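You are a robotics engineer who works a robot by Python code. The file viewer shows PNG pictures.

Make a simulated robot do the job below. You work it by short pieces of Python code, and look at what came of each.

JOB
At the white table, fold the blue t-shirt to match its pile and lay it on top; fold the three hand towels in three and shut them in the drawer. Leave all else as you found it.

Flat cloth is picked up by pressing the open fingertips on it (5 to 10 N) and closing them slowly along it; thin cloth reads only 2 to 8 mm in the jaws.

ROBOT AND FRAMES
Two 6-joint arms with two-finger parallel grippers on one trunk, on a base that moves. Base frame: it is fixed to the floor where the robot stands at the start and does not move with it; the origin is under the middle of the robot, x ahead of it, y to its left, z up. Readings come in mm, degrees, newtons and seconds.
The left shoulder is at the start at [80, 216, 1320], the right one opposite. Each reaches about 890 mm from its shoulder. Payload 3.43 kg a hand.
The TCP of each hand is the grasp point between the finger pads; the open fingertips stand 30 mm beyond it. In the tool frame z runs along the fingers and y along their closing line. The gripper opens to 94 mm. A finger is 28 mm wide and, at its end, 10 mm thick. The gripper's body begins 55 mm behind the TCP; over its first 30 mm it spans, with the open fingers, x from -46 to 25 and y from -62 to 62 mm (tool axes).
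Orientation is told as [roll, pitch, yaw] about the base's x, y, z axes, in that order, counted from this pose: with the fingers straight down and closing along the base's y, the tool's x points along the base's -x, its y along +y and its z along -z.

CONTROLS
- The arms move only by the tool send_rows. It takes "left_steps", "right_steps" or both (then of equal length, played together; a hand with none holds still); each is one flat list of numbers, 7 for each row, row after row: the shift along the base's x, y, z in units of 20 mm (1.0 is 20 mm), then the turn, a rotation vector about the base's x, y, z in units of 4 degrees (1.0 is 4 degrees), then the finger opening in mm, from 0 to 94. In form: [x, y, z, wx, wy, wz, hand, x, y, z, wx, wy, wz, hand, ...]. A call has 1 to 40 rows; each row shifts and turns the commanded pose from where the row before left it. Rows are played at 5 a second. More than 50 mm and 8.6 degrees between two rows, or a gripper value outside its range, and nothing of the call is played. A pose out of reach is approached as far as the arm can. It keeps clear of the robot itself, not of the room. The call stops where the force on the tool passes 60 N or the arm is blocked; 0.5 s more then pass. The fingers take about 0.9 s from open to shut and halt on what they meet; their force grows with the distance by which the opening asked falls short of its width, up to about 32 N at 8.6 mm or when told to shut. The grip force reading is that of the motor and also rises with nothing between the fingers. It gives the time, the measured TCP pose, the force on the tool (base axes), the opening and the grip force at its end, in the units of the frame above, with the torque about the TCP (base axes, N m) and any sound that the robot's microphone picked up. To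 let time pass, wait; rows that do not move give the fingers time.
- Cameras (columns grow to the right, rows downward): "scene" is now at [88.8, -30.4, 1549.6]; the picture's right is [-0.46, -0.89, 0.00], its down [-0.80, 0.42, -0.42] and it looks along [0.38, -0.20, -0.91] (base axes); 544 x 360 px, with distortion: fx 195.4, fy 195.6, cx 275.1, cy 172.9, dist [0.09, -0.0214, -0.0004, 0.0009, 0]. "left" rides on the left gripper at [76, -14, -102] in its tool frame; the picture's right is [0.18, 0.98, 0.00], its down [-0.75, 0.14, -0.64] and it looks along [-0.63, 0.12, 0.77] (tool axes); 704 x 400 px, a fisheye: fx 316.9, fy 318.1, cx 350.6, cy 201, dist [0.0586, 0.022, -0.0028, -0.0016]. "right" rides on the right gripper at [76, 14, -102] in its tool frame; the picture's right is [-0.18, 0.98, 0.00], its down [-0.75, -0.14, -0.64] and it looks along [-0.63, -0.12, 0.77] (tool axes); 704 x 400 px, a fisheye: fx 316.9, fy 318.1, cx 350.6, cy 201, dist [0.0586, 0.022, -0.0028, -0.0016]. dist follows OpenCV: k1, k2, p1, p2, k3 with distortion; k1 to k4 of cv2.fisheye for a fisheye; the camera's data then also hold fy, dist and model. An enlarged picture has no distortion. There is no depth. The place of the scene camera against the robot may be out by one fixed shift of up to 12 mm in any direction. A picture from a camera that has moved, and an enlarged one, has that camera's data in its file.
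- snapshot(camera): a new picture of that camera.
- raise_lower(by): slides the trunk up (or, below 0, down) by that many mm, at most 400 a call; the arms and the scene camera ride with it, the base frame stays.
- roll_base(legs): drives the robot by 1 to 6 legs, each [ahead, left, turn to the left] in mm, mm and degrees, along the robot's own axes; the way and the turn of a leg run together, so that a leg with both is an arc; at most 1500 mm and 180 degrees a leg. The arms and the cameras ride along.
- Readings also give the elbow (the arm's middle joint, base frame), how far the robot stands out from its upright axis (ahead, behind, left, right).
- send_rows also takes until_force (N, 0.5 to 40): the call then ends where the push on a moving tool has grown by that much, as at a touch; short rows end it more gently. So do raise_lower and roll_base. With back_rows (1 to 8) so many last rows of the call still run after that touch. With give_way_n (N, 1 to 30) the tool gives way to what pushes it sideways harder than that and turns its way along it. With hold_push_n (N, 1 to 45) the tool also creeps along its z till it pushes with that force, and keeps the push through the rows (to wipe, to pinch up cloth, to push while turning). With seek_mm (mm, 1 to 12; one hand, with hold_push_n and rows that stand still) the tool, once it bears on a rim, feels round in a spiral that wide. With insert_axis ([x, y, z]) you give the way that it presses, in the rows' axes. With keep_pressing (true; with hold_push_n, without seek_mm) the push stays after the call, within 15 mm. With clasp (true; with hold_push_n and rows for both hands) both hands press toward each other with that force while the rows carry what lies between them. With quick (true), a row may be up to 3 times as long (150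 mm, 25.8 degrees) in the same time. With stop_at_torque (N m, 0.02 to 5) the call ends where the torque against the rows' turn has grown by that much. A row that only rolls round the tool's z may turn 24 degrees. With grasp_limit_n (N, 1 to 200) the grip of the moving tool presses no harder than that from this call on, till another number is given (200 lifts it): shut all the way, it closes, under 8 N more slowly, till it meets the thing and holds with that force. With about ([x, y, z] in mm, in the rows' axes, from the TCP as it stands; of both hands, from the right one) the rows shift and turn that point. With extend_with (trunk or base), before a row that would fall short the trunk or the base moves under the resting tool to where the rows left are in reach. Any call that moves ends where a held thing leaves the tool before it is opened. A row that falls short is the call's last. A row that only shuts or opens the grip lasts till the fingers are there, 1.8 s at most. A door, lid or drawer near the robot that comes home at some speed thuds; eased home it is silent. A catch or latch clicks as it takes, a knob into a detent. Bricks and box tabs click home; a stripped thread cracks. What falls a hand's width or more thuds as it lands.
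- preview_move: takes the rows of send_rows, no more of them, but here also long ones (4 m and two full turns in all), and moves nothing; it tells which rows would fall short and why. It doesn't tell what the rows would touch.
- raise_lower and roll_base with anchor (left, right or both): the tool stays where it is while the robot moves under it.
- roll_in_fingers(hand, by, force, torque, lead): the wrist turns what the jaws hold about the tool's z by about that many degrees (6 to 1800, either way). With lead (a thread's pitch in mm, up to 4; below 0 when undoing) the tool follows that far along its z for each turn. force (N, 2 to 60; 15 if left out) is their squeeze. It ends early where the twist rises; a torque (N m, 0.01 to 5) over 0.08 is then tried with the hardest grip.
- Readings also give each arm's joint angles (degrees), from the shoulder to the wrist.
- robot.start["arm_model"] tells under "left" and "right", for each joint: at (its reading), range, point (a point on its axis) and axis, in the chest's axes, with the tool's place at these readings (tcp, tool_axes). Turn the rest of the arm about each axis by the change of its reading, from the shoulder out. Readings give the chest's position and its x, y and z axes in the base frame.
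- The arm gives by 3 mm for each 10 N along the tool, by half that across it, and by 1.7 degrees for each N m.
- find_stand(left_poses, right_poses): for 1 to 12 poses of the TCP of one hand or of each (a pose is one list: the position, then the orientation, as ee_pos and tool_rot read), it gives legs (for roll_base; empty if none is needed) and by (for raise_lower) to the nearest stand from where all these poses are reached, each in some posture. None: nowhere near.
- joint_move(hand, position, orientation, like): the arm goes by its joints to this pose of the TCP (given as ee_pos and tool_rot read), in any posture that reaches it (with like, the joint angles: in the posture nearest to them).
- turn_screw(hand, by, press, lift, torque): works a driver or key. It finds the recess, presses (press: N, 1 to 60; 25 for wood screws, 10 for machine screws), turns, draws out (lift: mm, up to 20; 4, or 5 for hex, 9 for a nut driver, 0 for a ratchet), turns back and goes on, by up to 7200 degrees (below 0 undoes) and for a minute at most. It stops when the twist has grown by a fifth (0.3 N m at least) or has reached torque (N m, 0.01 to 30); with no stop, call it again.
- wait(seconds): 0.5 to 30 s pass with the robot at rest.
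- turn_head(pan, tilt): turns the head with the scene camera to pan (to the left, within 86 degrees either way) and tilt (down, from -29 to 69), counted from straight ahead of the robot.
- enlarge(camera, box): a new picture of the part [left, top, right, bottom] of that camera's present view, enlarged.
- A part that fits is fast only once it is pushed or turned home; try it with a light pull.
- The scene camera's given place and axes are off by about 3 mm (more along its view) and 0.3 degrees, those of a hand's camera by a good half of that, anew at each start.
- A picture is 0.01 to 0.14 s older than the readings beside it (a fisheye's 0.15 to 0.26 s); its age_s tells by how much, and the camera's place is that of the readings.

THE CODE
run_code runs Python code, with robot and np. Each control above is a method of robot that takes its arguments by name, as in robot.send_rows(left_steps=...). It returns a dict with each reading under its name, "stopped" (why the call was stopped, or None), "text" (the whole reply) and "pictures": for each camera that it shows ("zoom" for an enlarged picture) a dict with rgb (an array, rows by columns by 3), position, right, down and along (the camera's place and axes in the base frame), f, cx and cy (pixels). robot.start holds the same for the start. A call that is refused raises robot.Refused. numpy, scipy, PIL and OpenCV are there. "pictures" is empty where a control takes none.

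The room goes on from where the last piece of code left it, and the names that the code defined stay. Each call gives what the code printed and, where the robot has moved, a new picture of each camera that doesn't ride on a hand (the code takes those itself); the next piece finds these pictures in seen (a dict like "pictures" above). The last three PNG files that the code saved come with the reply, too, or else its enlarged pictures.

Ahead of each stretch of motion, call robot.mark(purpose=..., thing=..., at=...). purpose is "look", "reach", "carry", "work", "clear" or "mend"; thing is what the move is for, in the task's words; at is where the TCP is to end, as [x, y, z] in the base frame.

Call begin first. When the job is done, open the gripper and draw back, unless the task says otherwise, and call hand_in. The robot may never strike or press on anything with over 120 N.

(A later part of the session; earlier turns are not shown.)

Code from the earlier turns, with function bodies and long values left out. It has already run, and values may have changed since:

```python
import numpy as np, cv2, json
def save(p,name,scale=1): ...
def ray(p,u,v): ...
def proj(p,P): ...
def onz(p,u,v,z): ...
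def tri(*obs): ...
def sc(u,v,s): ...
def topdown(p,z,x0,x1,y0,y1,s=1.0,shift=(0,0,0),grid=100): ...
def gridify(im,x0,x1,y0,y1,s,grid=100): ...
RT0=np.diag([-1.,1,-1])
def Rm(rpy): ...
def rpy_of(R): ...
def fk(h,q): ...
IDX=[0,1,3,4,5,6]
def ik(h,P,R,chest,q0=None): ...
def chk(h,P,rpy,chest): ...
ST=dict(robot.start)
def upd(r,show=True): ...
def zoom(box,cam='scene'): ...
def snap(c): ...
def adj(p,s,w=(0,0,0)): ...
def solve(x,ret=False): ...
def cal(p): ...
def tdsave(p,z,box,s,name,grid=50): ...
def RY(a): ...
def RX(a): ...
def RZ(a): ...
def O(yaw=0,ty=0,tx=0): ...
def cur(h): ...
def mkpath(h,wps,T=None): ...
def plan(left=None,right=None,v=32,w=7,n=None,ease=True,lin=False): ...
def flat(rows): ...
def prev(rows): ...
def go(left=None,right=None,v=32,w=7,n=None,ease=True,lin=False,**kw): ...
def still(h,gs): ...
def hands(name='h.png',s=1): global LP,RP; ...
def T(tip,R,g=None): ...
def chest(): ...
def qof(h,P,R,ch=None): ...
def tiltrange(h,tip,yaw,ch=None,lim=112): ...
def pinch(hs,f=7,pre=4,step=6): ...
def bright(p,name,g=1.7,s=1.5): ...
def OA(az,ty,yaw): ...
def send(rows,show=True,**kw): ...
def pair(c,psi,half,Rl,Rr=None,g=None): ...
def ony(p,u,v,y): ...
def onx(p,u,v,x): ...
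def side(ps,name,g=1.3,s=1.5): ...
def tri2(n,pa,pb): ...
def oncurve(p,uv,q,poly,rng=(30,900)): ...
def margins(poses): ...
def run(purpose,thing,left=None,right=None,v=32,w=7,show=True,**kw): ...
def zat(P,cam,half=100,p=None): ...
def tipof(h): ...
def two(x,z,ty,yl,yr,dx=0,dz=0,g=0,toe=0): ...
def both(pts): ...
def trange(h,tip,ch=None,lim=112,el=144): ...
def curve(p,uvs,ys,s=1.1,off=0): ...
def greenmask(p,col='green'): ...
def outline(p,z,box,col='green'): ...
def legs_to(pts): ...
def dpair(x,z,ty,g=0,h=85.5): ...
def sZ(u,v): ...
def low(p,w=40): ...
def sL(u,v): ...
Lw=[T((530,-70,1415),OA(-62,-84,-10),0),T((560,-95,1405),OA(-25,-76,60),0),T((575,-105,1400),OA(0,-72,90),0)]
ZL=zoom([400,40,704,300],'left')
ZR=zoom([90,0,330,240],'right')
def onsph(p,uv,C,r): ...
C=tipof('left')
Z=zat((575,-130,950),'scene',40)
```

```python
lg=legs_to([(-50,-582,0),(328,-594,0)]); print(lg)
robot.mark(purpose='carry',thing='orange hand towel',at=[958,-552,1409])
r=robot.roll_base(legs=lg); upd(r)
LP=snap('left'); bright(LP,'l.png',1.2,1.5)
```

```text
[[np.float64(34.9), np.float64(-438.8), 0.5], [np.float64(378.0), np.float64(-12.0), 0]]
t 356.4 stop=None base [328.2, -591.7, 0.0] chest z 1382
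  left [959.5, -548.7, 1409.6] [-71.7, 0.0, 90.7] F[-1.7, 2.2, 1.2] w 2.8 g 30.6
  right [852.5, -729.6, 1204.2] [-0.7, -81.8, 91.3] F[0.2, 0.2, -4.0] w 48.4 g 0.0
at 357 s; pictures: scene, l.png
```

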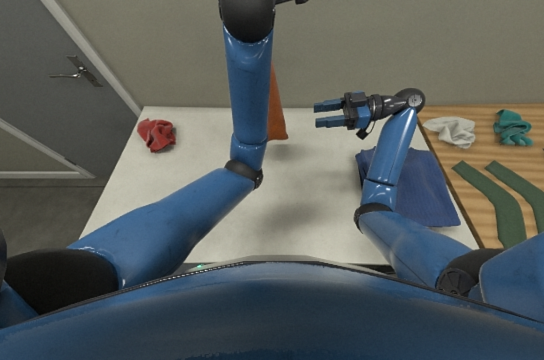

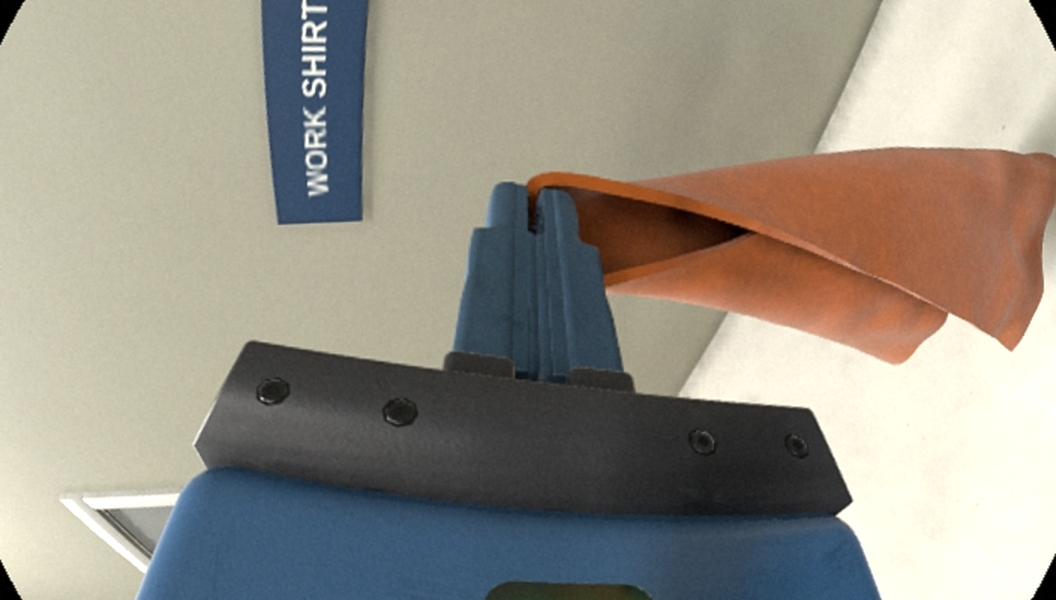

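```python
Lw=[T((945,-535,1325),OA(0,-72,90),0),T((835,-520,1200),OA(0,-76,90),0),T((730,-510,1090),OA(0,-76,90),0),T((660,-505,1005),OA(0,-58,90),0)]
Rw=[T((865,-735,1165),OA(78,-70,0),46),T((880,-765,1100),OA(58,-50,5),44),T((890,-765,1020),OA(40,-30,10),42),T((895,-740,950),OA(20,-15,25),40)]
rows,poses=plan(Lw,Rw,v=24,w=7); prev(rows); margins(poses)
```

```text
23 rows: left hand would fall short: row 21, 22, 23 (row 21: the arm would meet the robot's body; short by 21.0 mm and 4.0 degrees; no clear posture reaches the last pose from here; it does with the base -71.0 mm ahead and 71.0 to the left; it does with the tool turned by [-8.0, 0.0, -13.0] degrees about the base axes; with extend_with the robot looks for a place from which the rows are in reach)
left min [-68. -35. 122. -60. -98.  95.] max [-26.  47. 147. -25. -66. 152.] err 0.0 at 10 elbow z 1018
right min [  -7.   15.  103.    4. -109.  -53.] max [  19.   25.  119.   91. -106.  -37.] err 0.0 at 4 elbow z 1042
at 360 s; pictures: scene
```

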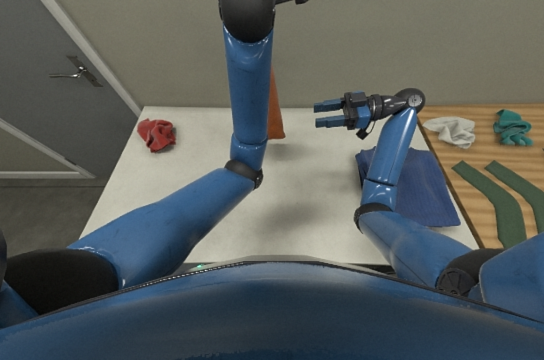

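```python
Lw=[T((945,-535,1325),OA(0,-72,90),0),T((840,-522,1200),OA(0,-78,90),0),T((735,-510,1080),OA(0,-76,90),0),T((660,-495,975),OA(-4,-48,90),0)]
rows,poses=plan(Lw,Rw,v=24,w=7); t=prev(rows); margins(poses)
if 'every row' in t:
    robot.mark(purpose='carry',thing='orange hand towel',at=[float(x) for x in Lw[-1][0]])
    send(rows)
    hands(s=1.1); Z=zat((850,-540,830),'scene',70); save(Z,'z.png',2)
```

```text
24 rows: every row is in reach
left min [-56. -36. 122. -60. -98.  95.] max [-26.  47. 145. -25. -64. 144.] err 0.0 at 18 elbow z 1018
right min [  -7.   15.  103.    4. -109.  -53.] max [  19.   25.  119.   91. -106.  -37.] err 0.0 at 11 elbow z 1042
t 367.0 stop=None base [328.2, -591.7, 0.0] chest z 1382
  left [637.6, -492.9, 994.9] [-48.1, 0.1, 86.2] F[-0.7, 1.0, 3.6] w 2.8 g 30.1
  right [888.0, -742.2, 979.1] [-6.4, -13.6, 45.8] F[-1.4, 0.9, 1.5] w 39.2 g 0.1 
  >> left joints allow a turn about the tool's z of: [310.0, -30.0] right joints allow a turn about the tool's z of: [210.0, -130.0]
at 367 s; pictures: scene, h.png, z.png
```

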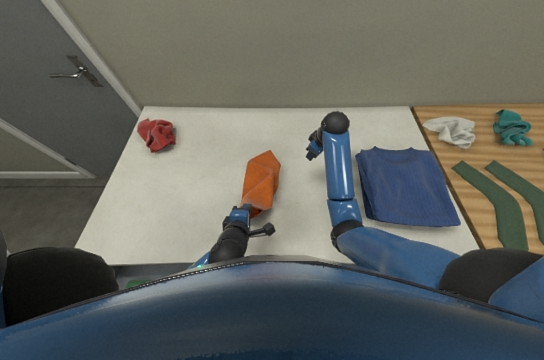

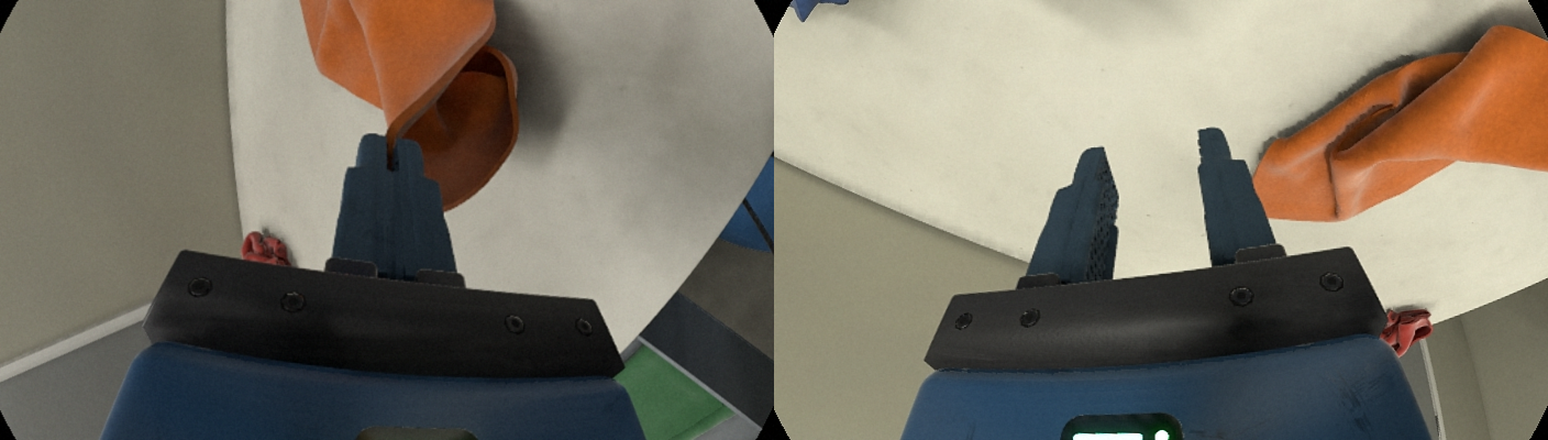

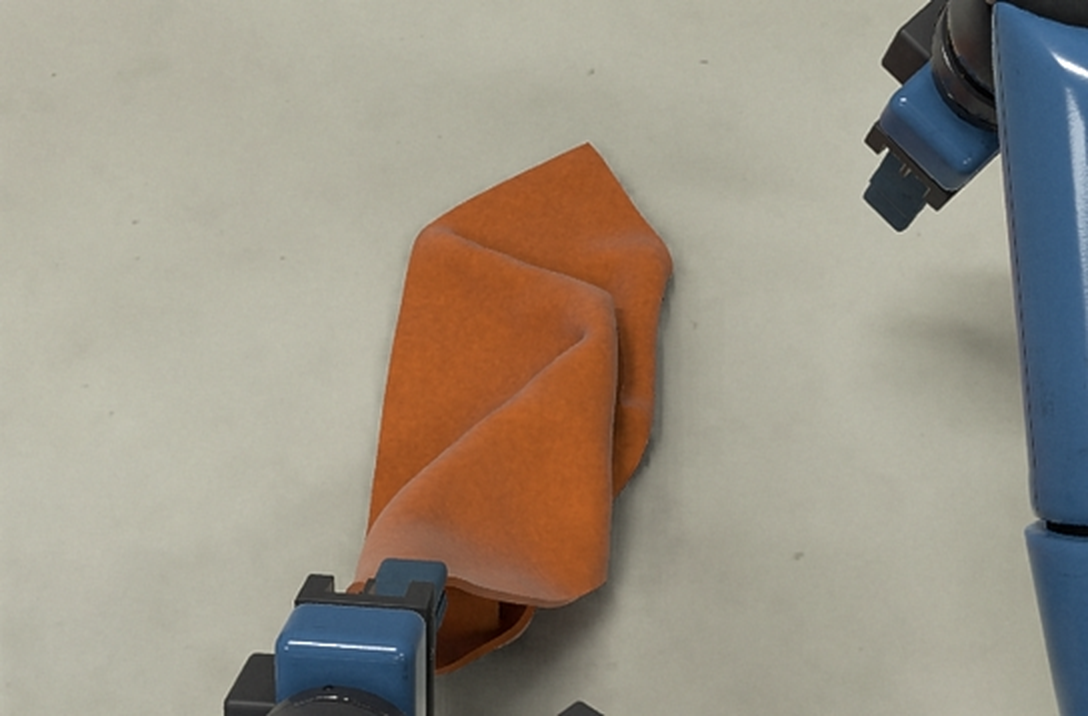

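```python
Z=zat((860,-535,830),'scene',42); save(Z,'z.png',2.2)
ZR=zoom([420,0,704,230],'right'); ZL=zoom([260,0,500,200],'left'); side([ZL,ZR],'a.png',1.1,1.15)
tdsave(cal(zat((820,-540,830),'scene',60)) if False else zat((820,-540,830),'scene',60),826,(620,1040,-700,-380),2.5,'t.png',50)
```

```text
at 367 s; pictures: z.png, a.png, t.png
```

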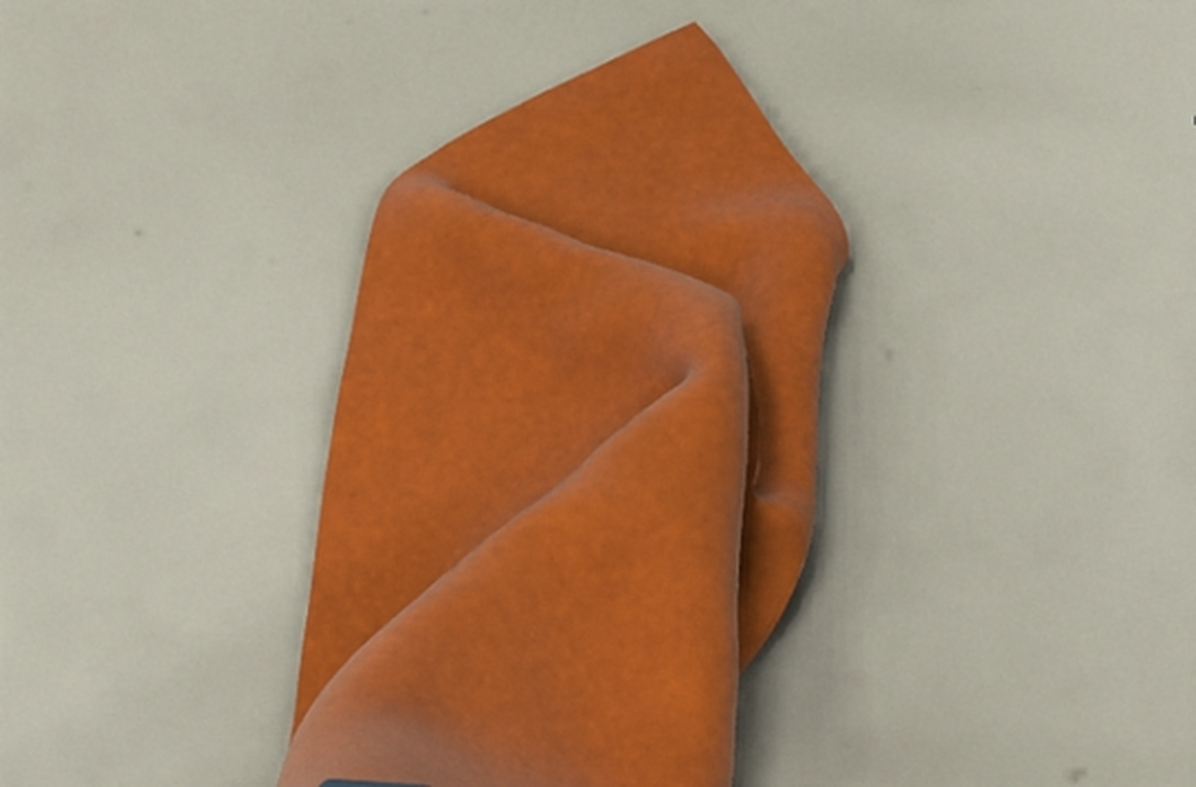

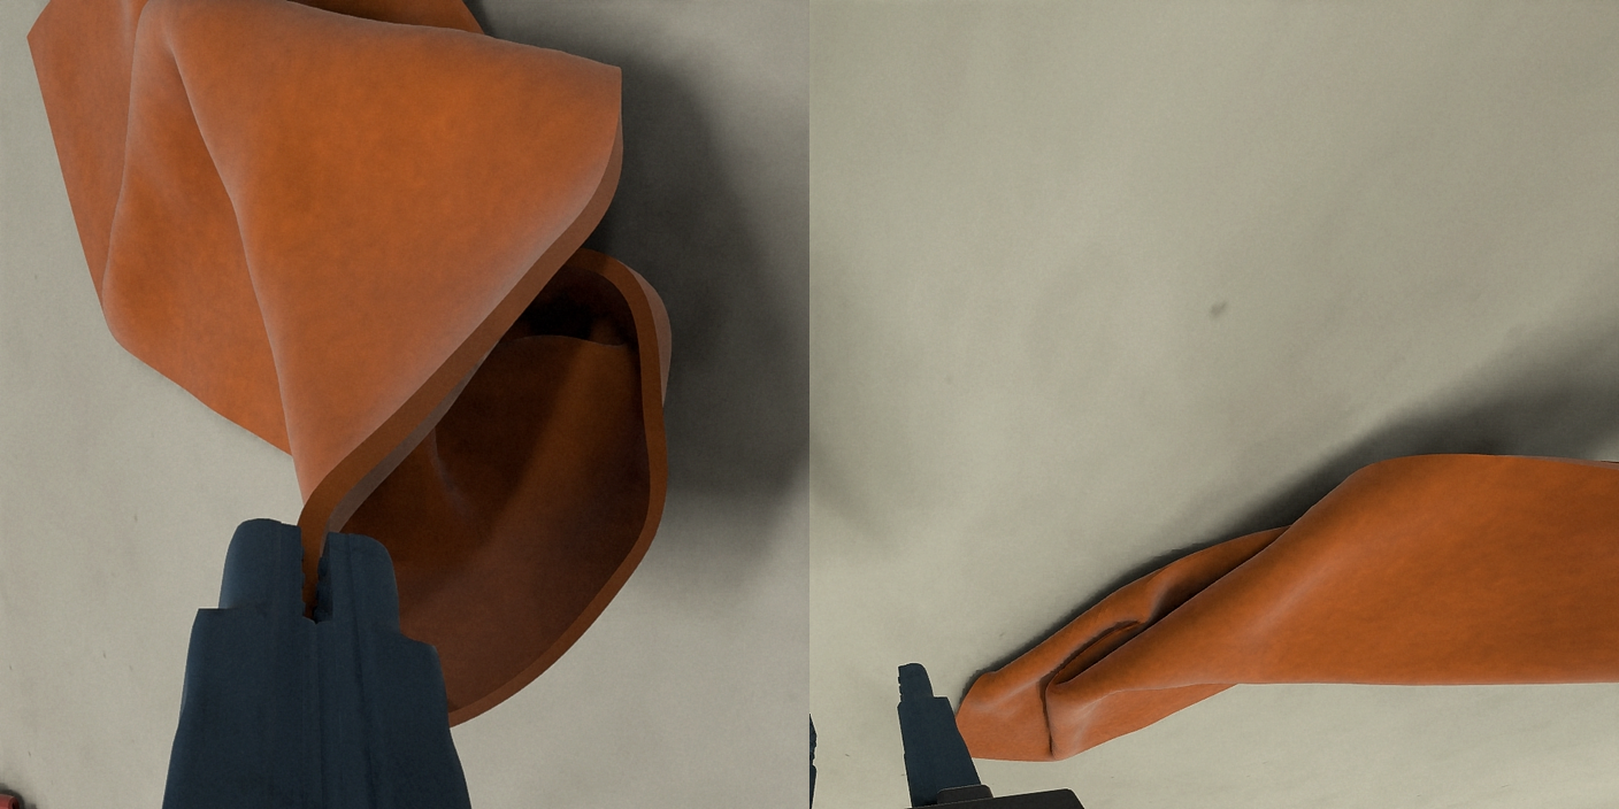

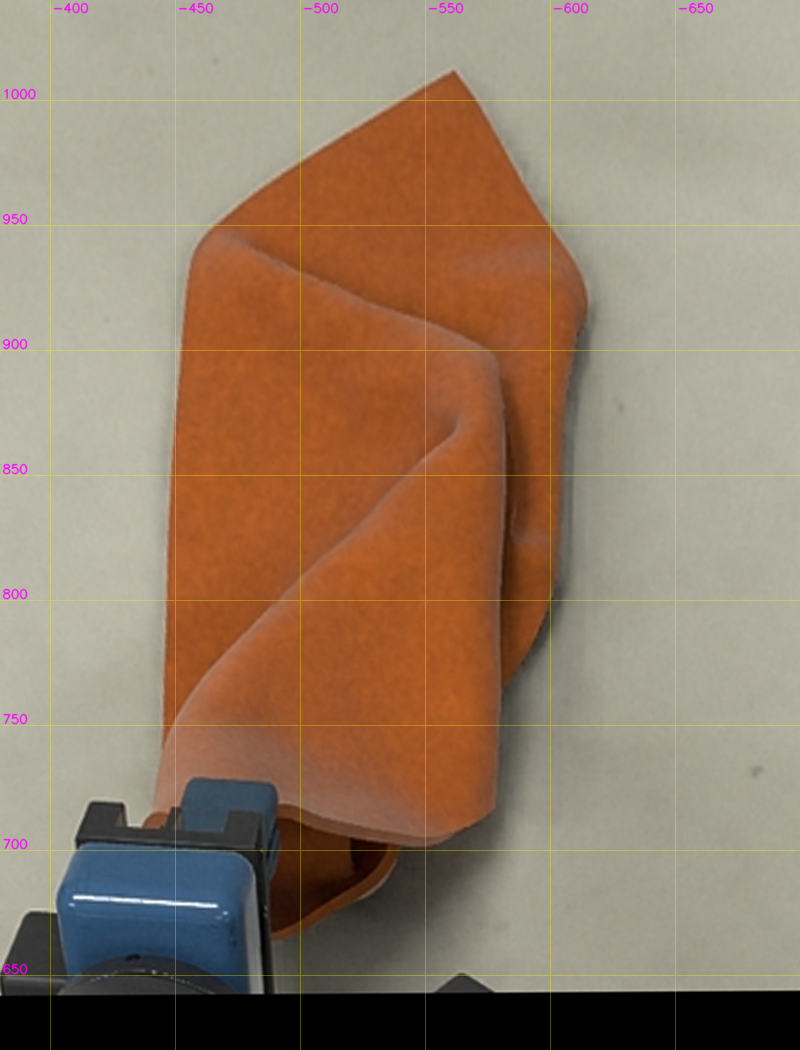

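```python
Lw=[T((630,-455,900),OA(-8,-32,88),0),T((612,-425,852),OA(-10,-25,86),0)]
Rw=[T((880,-770,965),OA(45,-30,15),40),T((865,-790,980),OA(60,-42,8),40)]
r=run('carry','orange hand towel',Lw,Rw,v=24)
robot.mark(purpose='clear',thing='orange hand towel',at=[600,-420,900])
send({'left':np.array([[-.2,0,.3,0,0,0,22],[-.3,0,.5,0,0,0,40]])},show=False)
Lw=[T((640,-425,925),OA(-8,-18,78),40),T((800,-480,925),OA(-5,-10,55),40),T((940,-535,872),O(30,-3),40)]
r=run('reach','orange hand towel',Lw,v=32)
r=robot.roll_base(legs=[[36,-24,0]]); upd(r)
LP=snap('left'); Z=zat((850,-520,830),'scene',70); side([Z,LP],'a.png',1.1,1.3)
```

```text
8 rows: every row is in reach
t 369.1 stop=None base [328.2, -591.7, 0.0] chest z 1382
  left [599.5, -423.4, 879.1] [-25.0, -1.7, 76.3] F[-1.0, 0.5, 4.7] w 2.8 g 30.3
  right [855.1, -807.4, 1001.6] [-7.4, -41.6, 70.7] F[0.4, 1.7, -1.6] w 39.2 g 0.0 
  >> left joints allow a turn about the tool's z of: [260.0, -80.0] right joints allow a turn about the tool's z of: [240.0, -100.0]
15 rows: every row is in reach
t 373.6 stop=None base [328.2, -591.7, 0.0] chest z 1382
  left [938.5, -534.5, 902.0] [-1.4, -2.3, 29.8] F[-1.7, -1.0, 3.8] w 39.6 g 0.1
  right [855.5, -807.5, 1002.1] [-7.3, -41.5, 70.6] F[-1.6, 0.3, -1.6] w 39.2 g 0.0 
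  >> left joints allow a turn about the tool's z of: [210.0, -120.0]
t 375.2 stop=None base [367.0, -620.7, 0.3] chest z 1382
  left [975.8, -559.5, 901.7] [-1.5, -2.3, 29.9] F[-1.4, -0.9, 3.8] w 39.6 g 0.1
  right [893.2, -832.6, 1001.5] [-7.2, -41.6, 70.5] F[-1.5, 1.2, -0.9] w 39.2 g 0.0
at 375 s; pictures: scene, a.png
```

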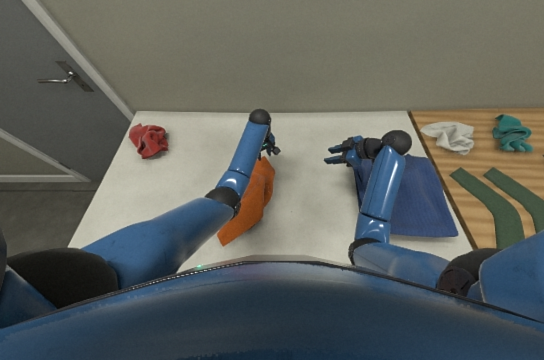

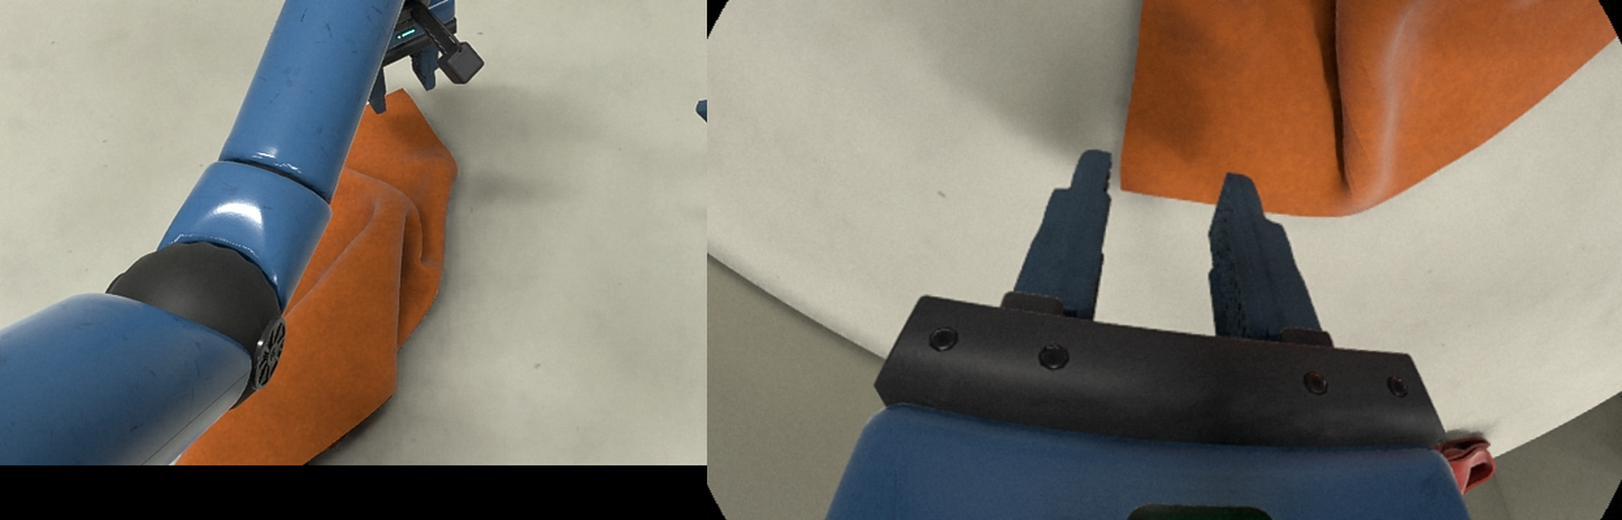

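```python
def sL(u,v): return sc(u-707.2,v,1.3)
E=onz(LP,*sL(1121,189),824); E2=onz(LP,*sL(1140,30),824); print(E,E2,onz(Z,*sc(402,89,1.3),824), tri((LP,*sL(1121,189)),(Z,*sc(402,89,1.3))))
e=(E2-E)/np.linalg.norm(E2-E); n=np.array([e[1],-e[0],0]); print(e,n,np.degrees(np.arctan2(e[1],e[0])))
c=E+26*e+14*n; print(c)
yaw=np.degrees(np.arctan2(e[1],e[0]))+180
Rp=RZ(yaw)@RX(-2)@RT0   # inner finger a little higher
print(Rp.round(2))
P,R,_=T((c[0],c[1],826.5),Rp); q,er,_=qof('left',P,R); print(q[IDX].round(),er)
```

```text
[1014.34055695 -558.59159319  824.        ] [ 947.06584033 -600.08206359  824.        ] [1011.24574134 -559.97604576  824.        ] (array([1013.2, -559.3,  823.5]), [1.4, 1.4])
[-0.85114603 -0.52492899  0.        ] [-0.52492899  0.85114603  0.        ] -148.33653705259854
[ 984.86175444 -560.32370255  824.        ]
[[-0.85 -0.52  0.02]
 [-0.52  0.85 -0.03]
 [ 0.   -0.03 -1.  ]]
[-16.  35.  54.   1. -87.  47.] 2.790616215364158e-13
at 375 s; pictures: none, as the robot has not moved
```

```python
Rp=RZ(yaw)@RX(3)@RT0
robot.mark(purpose='reach',thing='orange hand towel',at=[984.,-560.5,856.])
go([T((984,-560.5,826.5),Rp,40)],n=3,ease=False,show=False)
pinch(['left'],7,pre=3,step=6)
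ZLp=zoom([250,20,470,240],'left'); side([ZLp],'a.png',1.2,1.0)
```

```text
t 379.8 stop=None base [366.6, -620.4, 0.3] chest z 1382
  left [983.2, -560.8, 853.4] [3.3, -0.2, 31.8] F[-3.1, -0.1, 6.9] w 4.4 g 31.9
  right [891.6, -831.6, 1002.3] [-7.3, -41.5, 70.6] F[-1.9, 0.8, -1.3] w 39.2 g 0.1 
  >> left joints allow a turn about the tool's z of: [220.0, -120.0]
at 380 s; pictures: scene, a.png
```

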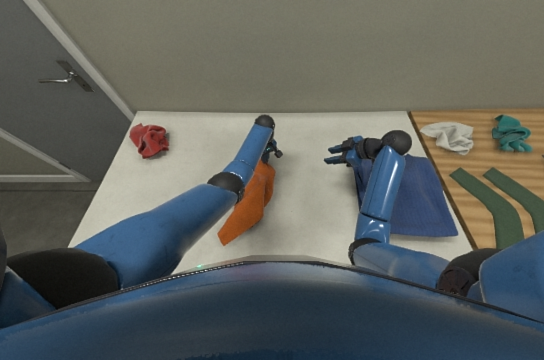

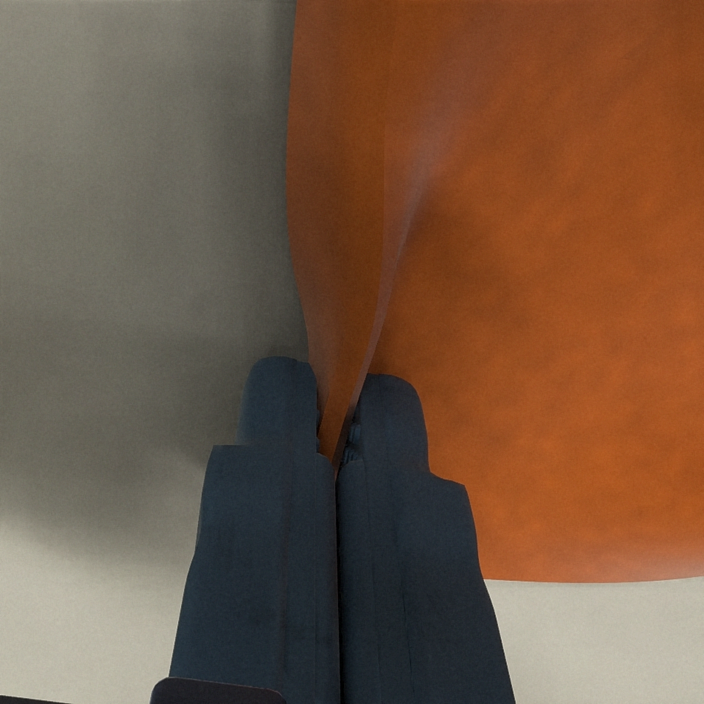

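```python
Lw=[T((970,-565,880),OA(-5,-6,38),0),T((935,-600,1020),OA(-18,-26,50),0),T((905,-650,1150),OA(-28,-44,60),0)]
r=run('carry','orange hand towel',Lw,v=24)
hands(s=1.1); Z=zat((830,-600,950),'scene',85); save(Z,'z.png',2)
```

```text
16 rows: every row is in reach
t 383.5 stop=None base [366.6, -620.4, 0.3] chest z 1382
  left [886.0, -640.9, 1171.3] [-40.2, -20.5, 39.4] F[-0.6, -0.3, 0.5] w 4.4 g 32.3
  right [891.9, -831.7, 1002.2] [-7.3, -41.5, 70.6] F[-0.1, 0.3, -1.0] w 39.2 g 0.0 
  >> left joints allow a turn about the tool's z of: [230.0, -110.0]
at 385 s; pictures: scene, h.png, z.png
```

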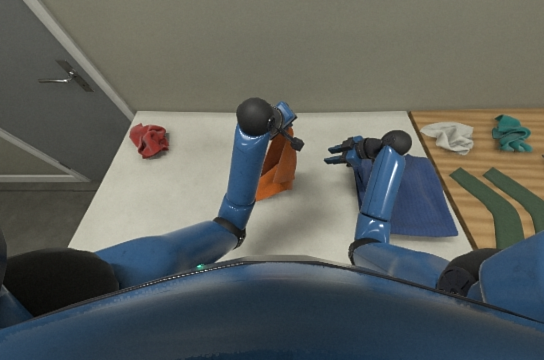

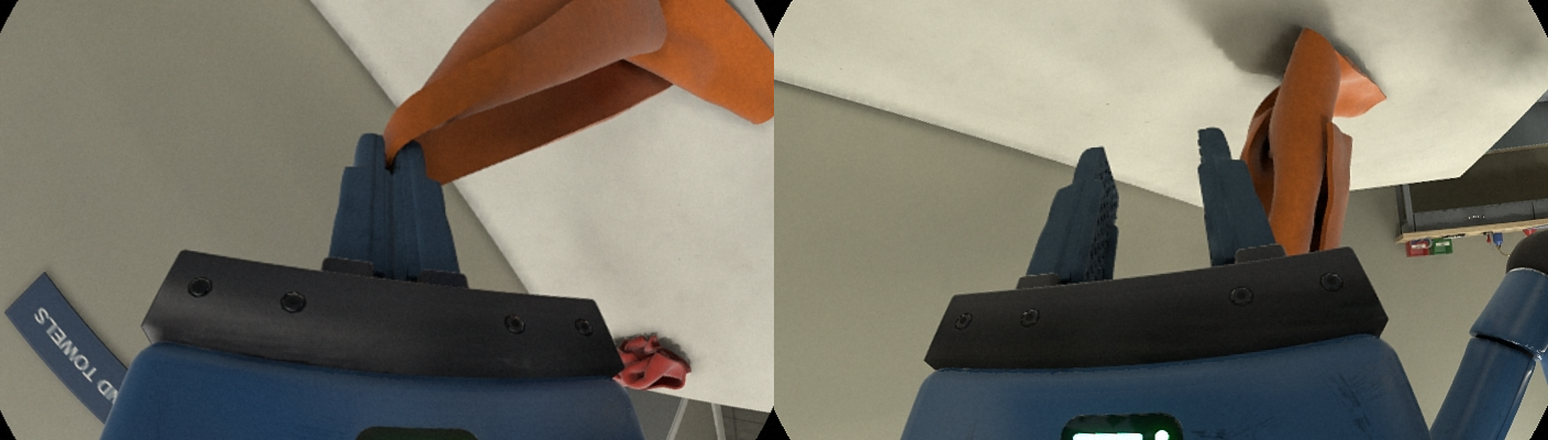

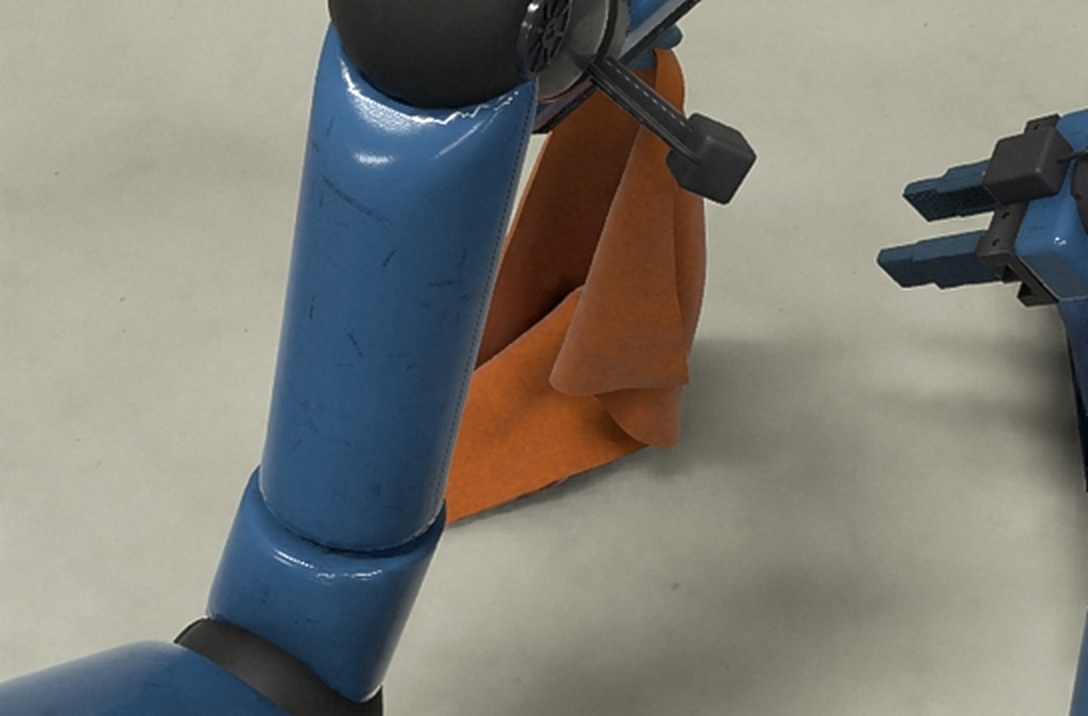

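```python
Z=zat((850,-660,930),'scene',36); ZR=zoom([420,40,600,240],'right'); side([Z,ZR],'a.png',1.3,1.3); print(Z['rgb'].shape,ZR['rgb'].shape)
```

```text
(358, 544, 3) (704, 704, 3)
at 387 s; pictures: a.png
```

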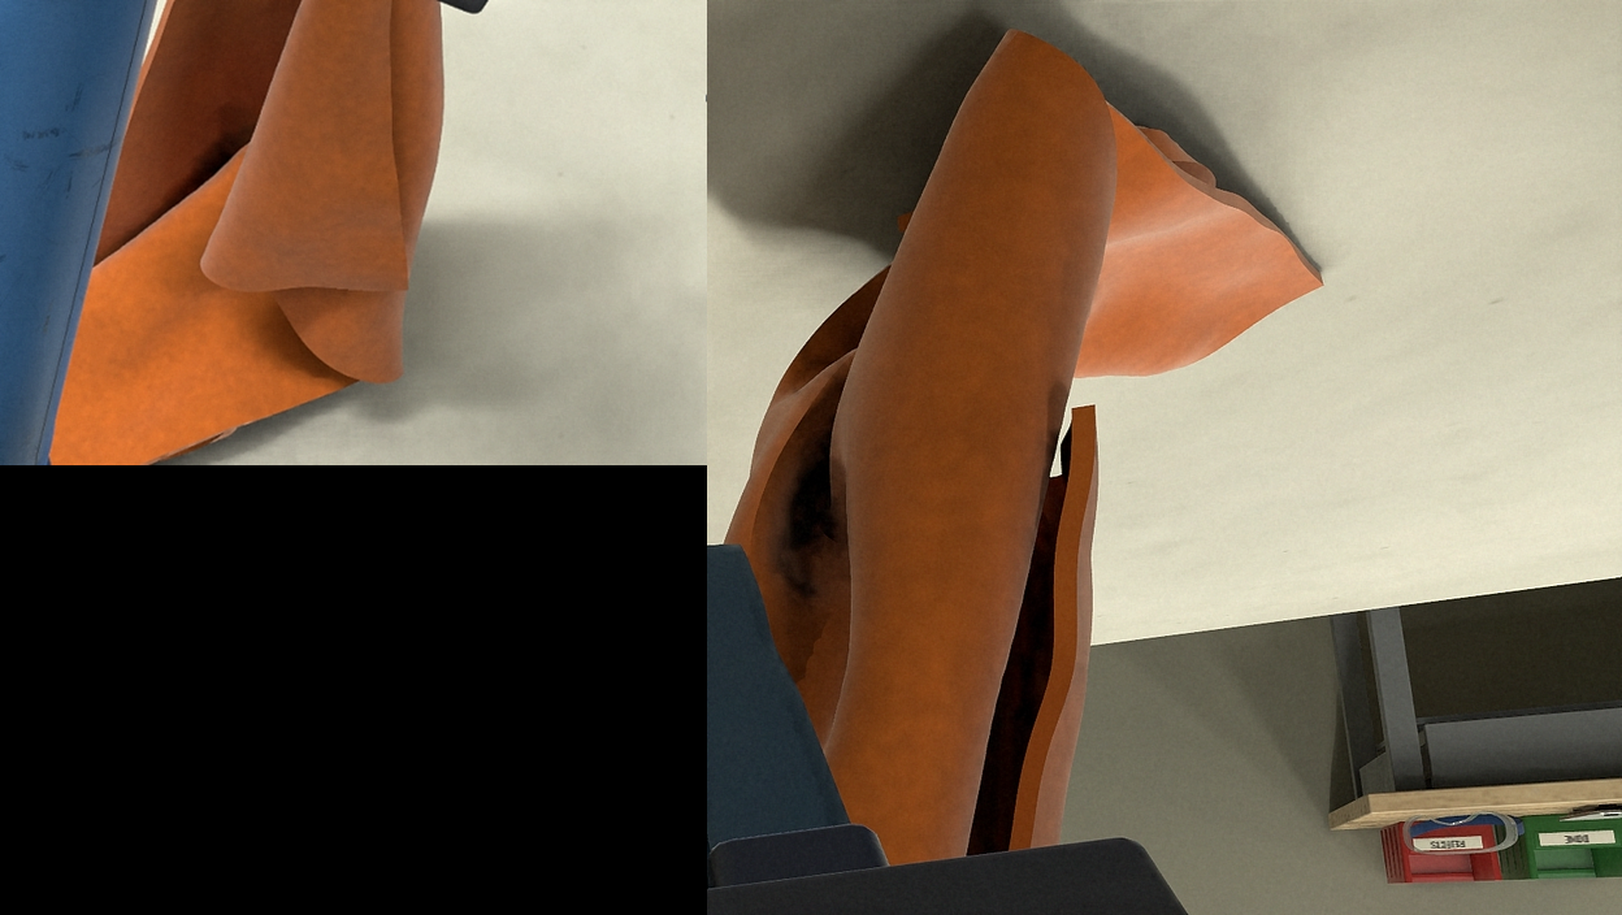

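```python
def sR(u,v): return sc(u-707.2,v,1.3)
def sZ(u,v): return sc(u,v,1.3)
print('D',tri((Z,*sZ(408,290)),(ZR,*sR(1083,406))))
pz=[sZ(*p) for p in [(408,290),(401,220),(393,140),(391,60),(391,0)]]
for p in [(1083,450),(1072,520),(1066,600),(1060,680),(1035,760),(1020,840)]: print('edge',oncurve(ZR,sR(*p),Z,pz))
pb=[sZ(*p) for p in [(402,375),(403,300),(415,245),(432,180),(443,110),(440,20)]]
for p in [(1113,150),(1095,290),(1070,390),(1045,490),(1015,620),(985,750)]: print('body near',oncurve(ZR,sR(*p),Z,pb))
for p in [(930,170),(875,300),(835,420),(850,600),(830,740)]: print('body far',oncurve(ZR,sR(*p),Z,pb))
print('fold',tri((Z,*sZ(203,265)),(LP,*sc(665,45,1.1))), tri((Z,*sZ(395,381)),(ZR,*sR(1015,30))))
print(ZR['position'])
```

```text
D (array([ 829.1, -682.2,  925.7]), [3.2, 3.2])
edge (array([ 832.7, -680.7,  936.1]), np.float64(0.4))
edge (array([ 836.1, -679. ,  949.9]), np.float64(0.2))
edge (array([ 838.9, -677. ,  966. ]), np.float64(0.1))
edge (array([ 841.6, -675. ,  982.3]), np.float64(0.0))
edge (array([ 847.9, -672.9,  998.3]), np.float64(0.0))
edge (array([ 852.4, -671.6, 1014.9]), np.float64(0.4))
body near (array([ 821.4, -683.7,  875. ]), np.float64(0.3))
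body near (array([ 827.4, -682.2,  903.2]), np.float64(0.3))
body near (array([ 833.8, -683.2,  923.7]), np.float64(0.0))
body near (array([ 840.1, -685.6,  944.5]), np.float64(0.2))
body near (array([ 847.6, -688.8,  971.3]), np.float64(0.3))
body near (array([ 855.3, -690.4,  997.3]), np.float64(0.3))
body far (array([ 855.7, -686.6,  867.4]), np.float64(0.4))
body far (array([ 868.8, -690.3,  895.6]), np.float64(0.3))
body far (array([ 878.4, -694.6,  922.6]), np.float64(0.2))
body far (array([ 878.3, -694.4,  963. ]), np.float64(0.4))
body far (array([ 884.9, -693.3,  992.5]), np.float64(0.1))
fold (array([ 843.6, -595.6,  918.1]), [4.0, 4.0]) (array([ 832.4, -682. ,  836.2]), [4.9, 4.9])
[ 825.4 -939.  1025.7]
at 387 s; pictures: none, as the robot has not moved
```

```python
RG=OA(100,-76,0)
r=run('reach','orange hand towel',[T((885,-649,1158),OA(-28,-47,60),0),T((866,-648,1166),OA(-28,-50,60),0)],[T((862,-780,972),OA(82,-60,3),40),T((815,-738,962),RG,40)],v=20)
RP=snap('right'); Z=zat((825,-680,940),'scene',36); ZR=zat((815,-682,945),'right',100); side([Z,ZR],'a.png',1.3,1.3)
```

```text
9 rows: right hand would fall short: row 8 (row 8: joint 5 at its end (1 is at the shoulder); short by 11.0 mm and 4.0 degrees; the last pose is in reach with the trunk moved by 50.0 mm; with extend_with the robot looks for a place from which the rows are in reach)
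left min [ -32.   16.  129.   -3. -106.   60.] max [ -29.   21.  138.   -1. -105.   62.] err 0.0 at 9 elbow z 1045
right min [  17.   10.   84.   45. -115.  -93.] max [  21.   11.  108.   76. -104.  -71.] err 10.2 at 9 elbow z 1032
at 387 s; pictures: scene, a.png
```

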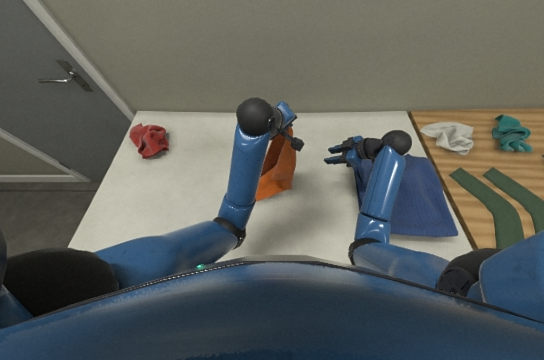

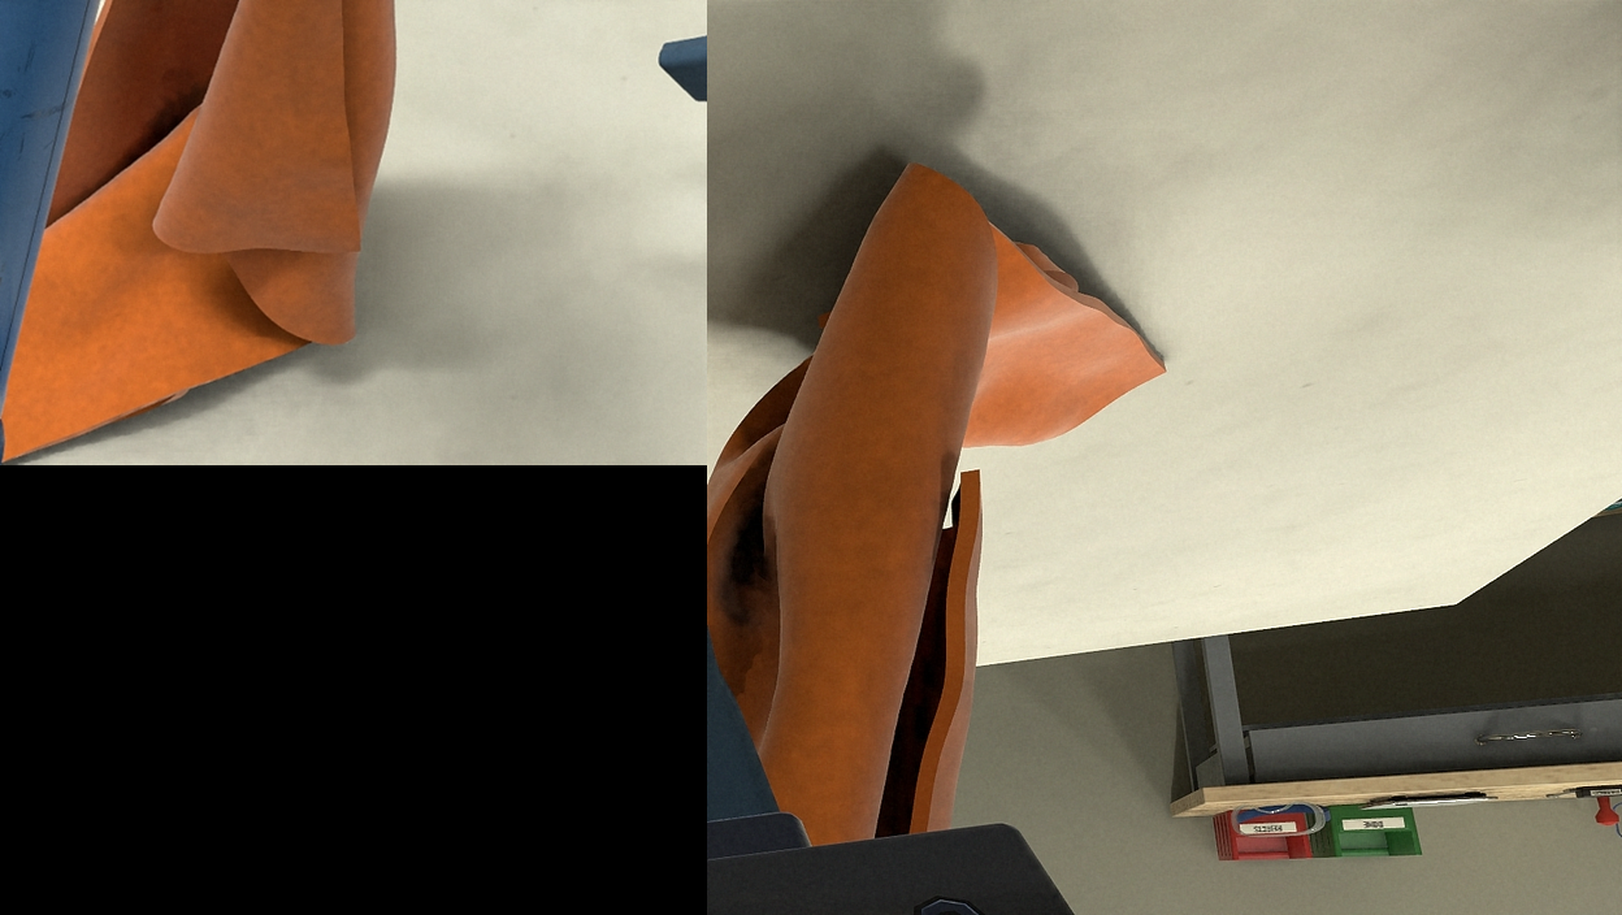

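```python
RG=OA(91,-76,0)
r=run('reach','orange hand towel',[T((885,-649,1158),OA(-28,-47,60),0),T((866,-648,1166),OA(-28,-50,60),0)],[T((858,-780,972),OA(80,-60,3),40),T((803,-733,960),RG,40)],v=20)
RP=snap('right'); Z=zat((815,-680,940),'scene',36); ZR=zat((810,-682,945),'right',100); side([Z,ZR],'a.png',1.3,1.3); print(ST['right_joint angles'])
```

```text
9 rows: every row is in reach
t 389.0 stop=None base [366.6, -620.4, 0.3] chest z 1382
  left [846.1, -637.1, 1185.3] [-45.6, -22.5, 41.4] F[-0.4, 0.6, 1.1] w 4.4 g 31.6
  right [803.1, -762.6, 967.5] [1.0, -76.2, 90.0] F[1.1, 0.7, -3.2] w 39.2 g 0.1 
  >> left joints allow a turn about the tool's z of: [230.0, -110.0] right joints allow a turn about the tool's z of: [260.0, -80.0]
[20.1, 3.8, 0.0, 91.7, 77.3, -111.4, -89.2]
at 390 s; pictures: scene, a.png
```

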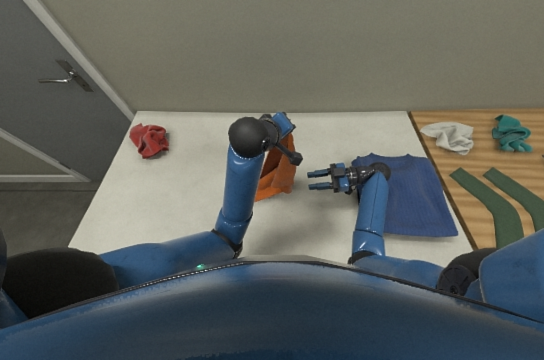

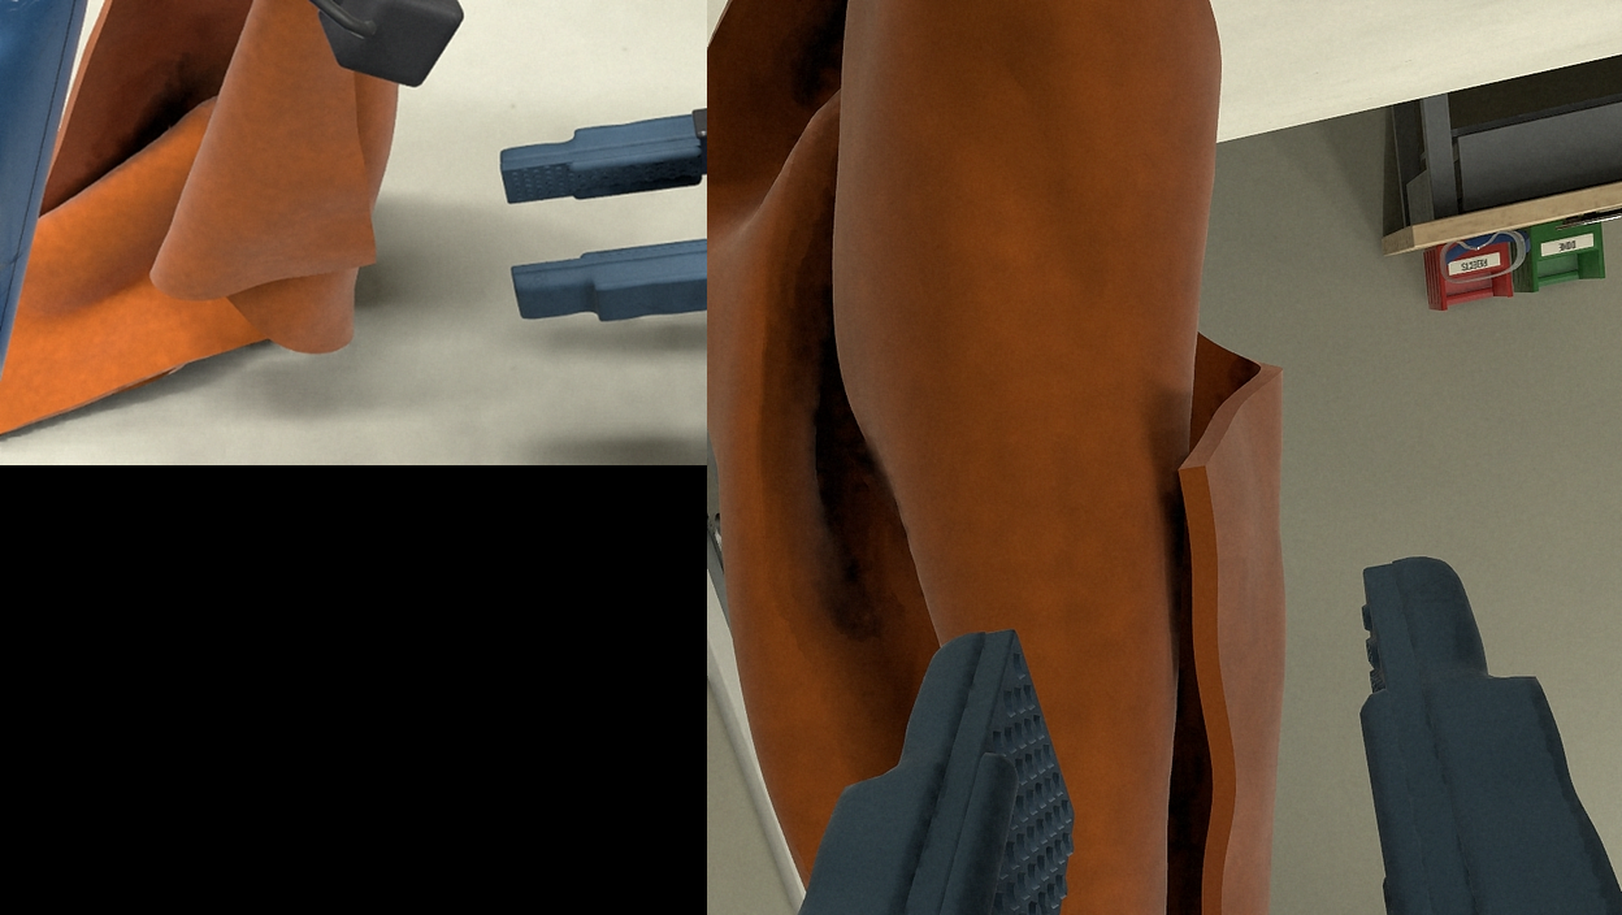

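```python
P,R=cur('right')
D,res=tri((Z,*sZ(375,262)),(ZR,*sR(1192,467))); print('D',D,res,(R.T@(D-P)).round(1))
pz=[sZ(*p) for p in [(375,262),(372,210),(362,150),(355,90),(352,30)]]
for p in [(1200,550),(1205,650),(1220,750),(1222,830),(1212,905)]:
    X,e=oncurve(ZR,sR(*p),Z,pz); print('edge',X,e,(R.T@(X-P)).round(1))
pl=[sZ(*p) for p in [(375,262),(330,272),(270,288),(200,301),(165,297),(150,275)]]
for p in [(1215,430),(1245,395),(1270,370)]:
    X,e=oncurve(ZR,sR(*p),Z,pl); print('long',X,e,(R.T@(X-P)).round(1))
pb=[sZ(*p) for p in [(353,335),(357,275),(372,210),(390,150),(397,85),(400,20)]]
for p in [(1218,100),(1200,300),(1185,450),(1178,650),(1168,850)]: print('body near',oncurve(ZR,sR(*p),Z,pb))
for p in [(840,100),(838,330),(900,510),(940,640)]: print('body far',oncurve(ZR,sR(*p),Z,pb))
```

```text
D [ 803.7 -687.   937.8] [2.0, 2.0] [10.8 -2.  80.5]
edge [ 806.8 -685.4  950.9] 0.4 [-2.3 -5.1 78.9]
edge [ 809.1 -683.3  966.7] 0.4 [-18.1  -7.3  77.1]
edge [ 810.1 -680.8  984.4] 0.2 [-35.9  -8.3  75.3]
edge [ 812.7 -678.2  999.7] 0.3 [-51.4 -10.9  74.1]
edge [ 817.4 -675.6 1015. ] 0.0 [-66.9 -15.6  72.9]
long [ 801.5 -681.5  934.8] 0.0 [12.4  0.1 86.6]
long [ 796.8 -660.   932.3] 0.1 [  9.7   4.4 108.1]
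long [ 792.3 -640.3  930.5] 0.0 [  6.8   8.6 127.8]
body near (array([ 793.4, -680.7,  893.9]), np.float64(0.2))
body near (array([ 800.4, -680.6,  917.3]), np.float64(0.0))
body near (array([ 806.4, -682. ,  936.7]), np.float64(0.0))
body near (array([ 813.2, -684.5,  965.6]), np.float64(0.5))
body near (array([ 821.1, -688.7,  997.4]), np.float64(0.0))
body far (array([ 841.7, -688.9,  885.6]), np.float64(0.3))
body far (array([ 849.5, -692.3,  911.8]), np.float64(0.2))
body far (array([ 847.9, -693.2,  936.2]), np.float64(0.2))
body far (array([ 847.4, -693.4,  955.6]), np.float64(0.3))
at 390 s; pictures: none, as the robot has not moved
```

```python
RG=OA(96,-77,-9); nF=-RG[:,1]; print(nF.round(2),RG[:,0].round(2))
def far(p,w=40): return T(np.array(p,float)-w/2*nF,RG,w)
Rw=[far((813.5,-697,953)),far((812,-682,950)),far((801,-674,948)),far((795,-659,945))]
r=run('reach','orange hand towel',None,Rw,v=9)
RP=snap('right'); Z=zat((800,-680,940),'scene',36); ZR=zoom([230,10,450,230],'right'); side([Z,ZR],'a.png',1.3,1.3)
```

```text
[ 0.99  0.07 -0.15] [-0.13 -0.24 -0.96]
11 rows: every row is in reach
t 392.1 stop=None base [366.6, -620.4, 0.3] chest z 1382
  left [846.2, -636.9, 1185.1] [-45.5, -22.5, 41.3] F[-1.8, 1.6, 2.4] w 4.4 g 32.0
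  right [778.7, -688.8, 954.3] [32.7, -74.0, 62.3] F[-0.1, -1.7, -2.5] w 39.2 g 0.2 
  >> right joints allow a turn about the tool's z of: [250.0, -90.0]
at 393 s; pictures: scene, a.png
```

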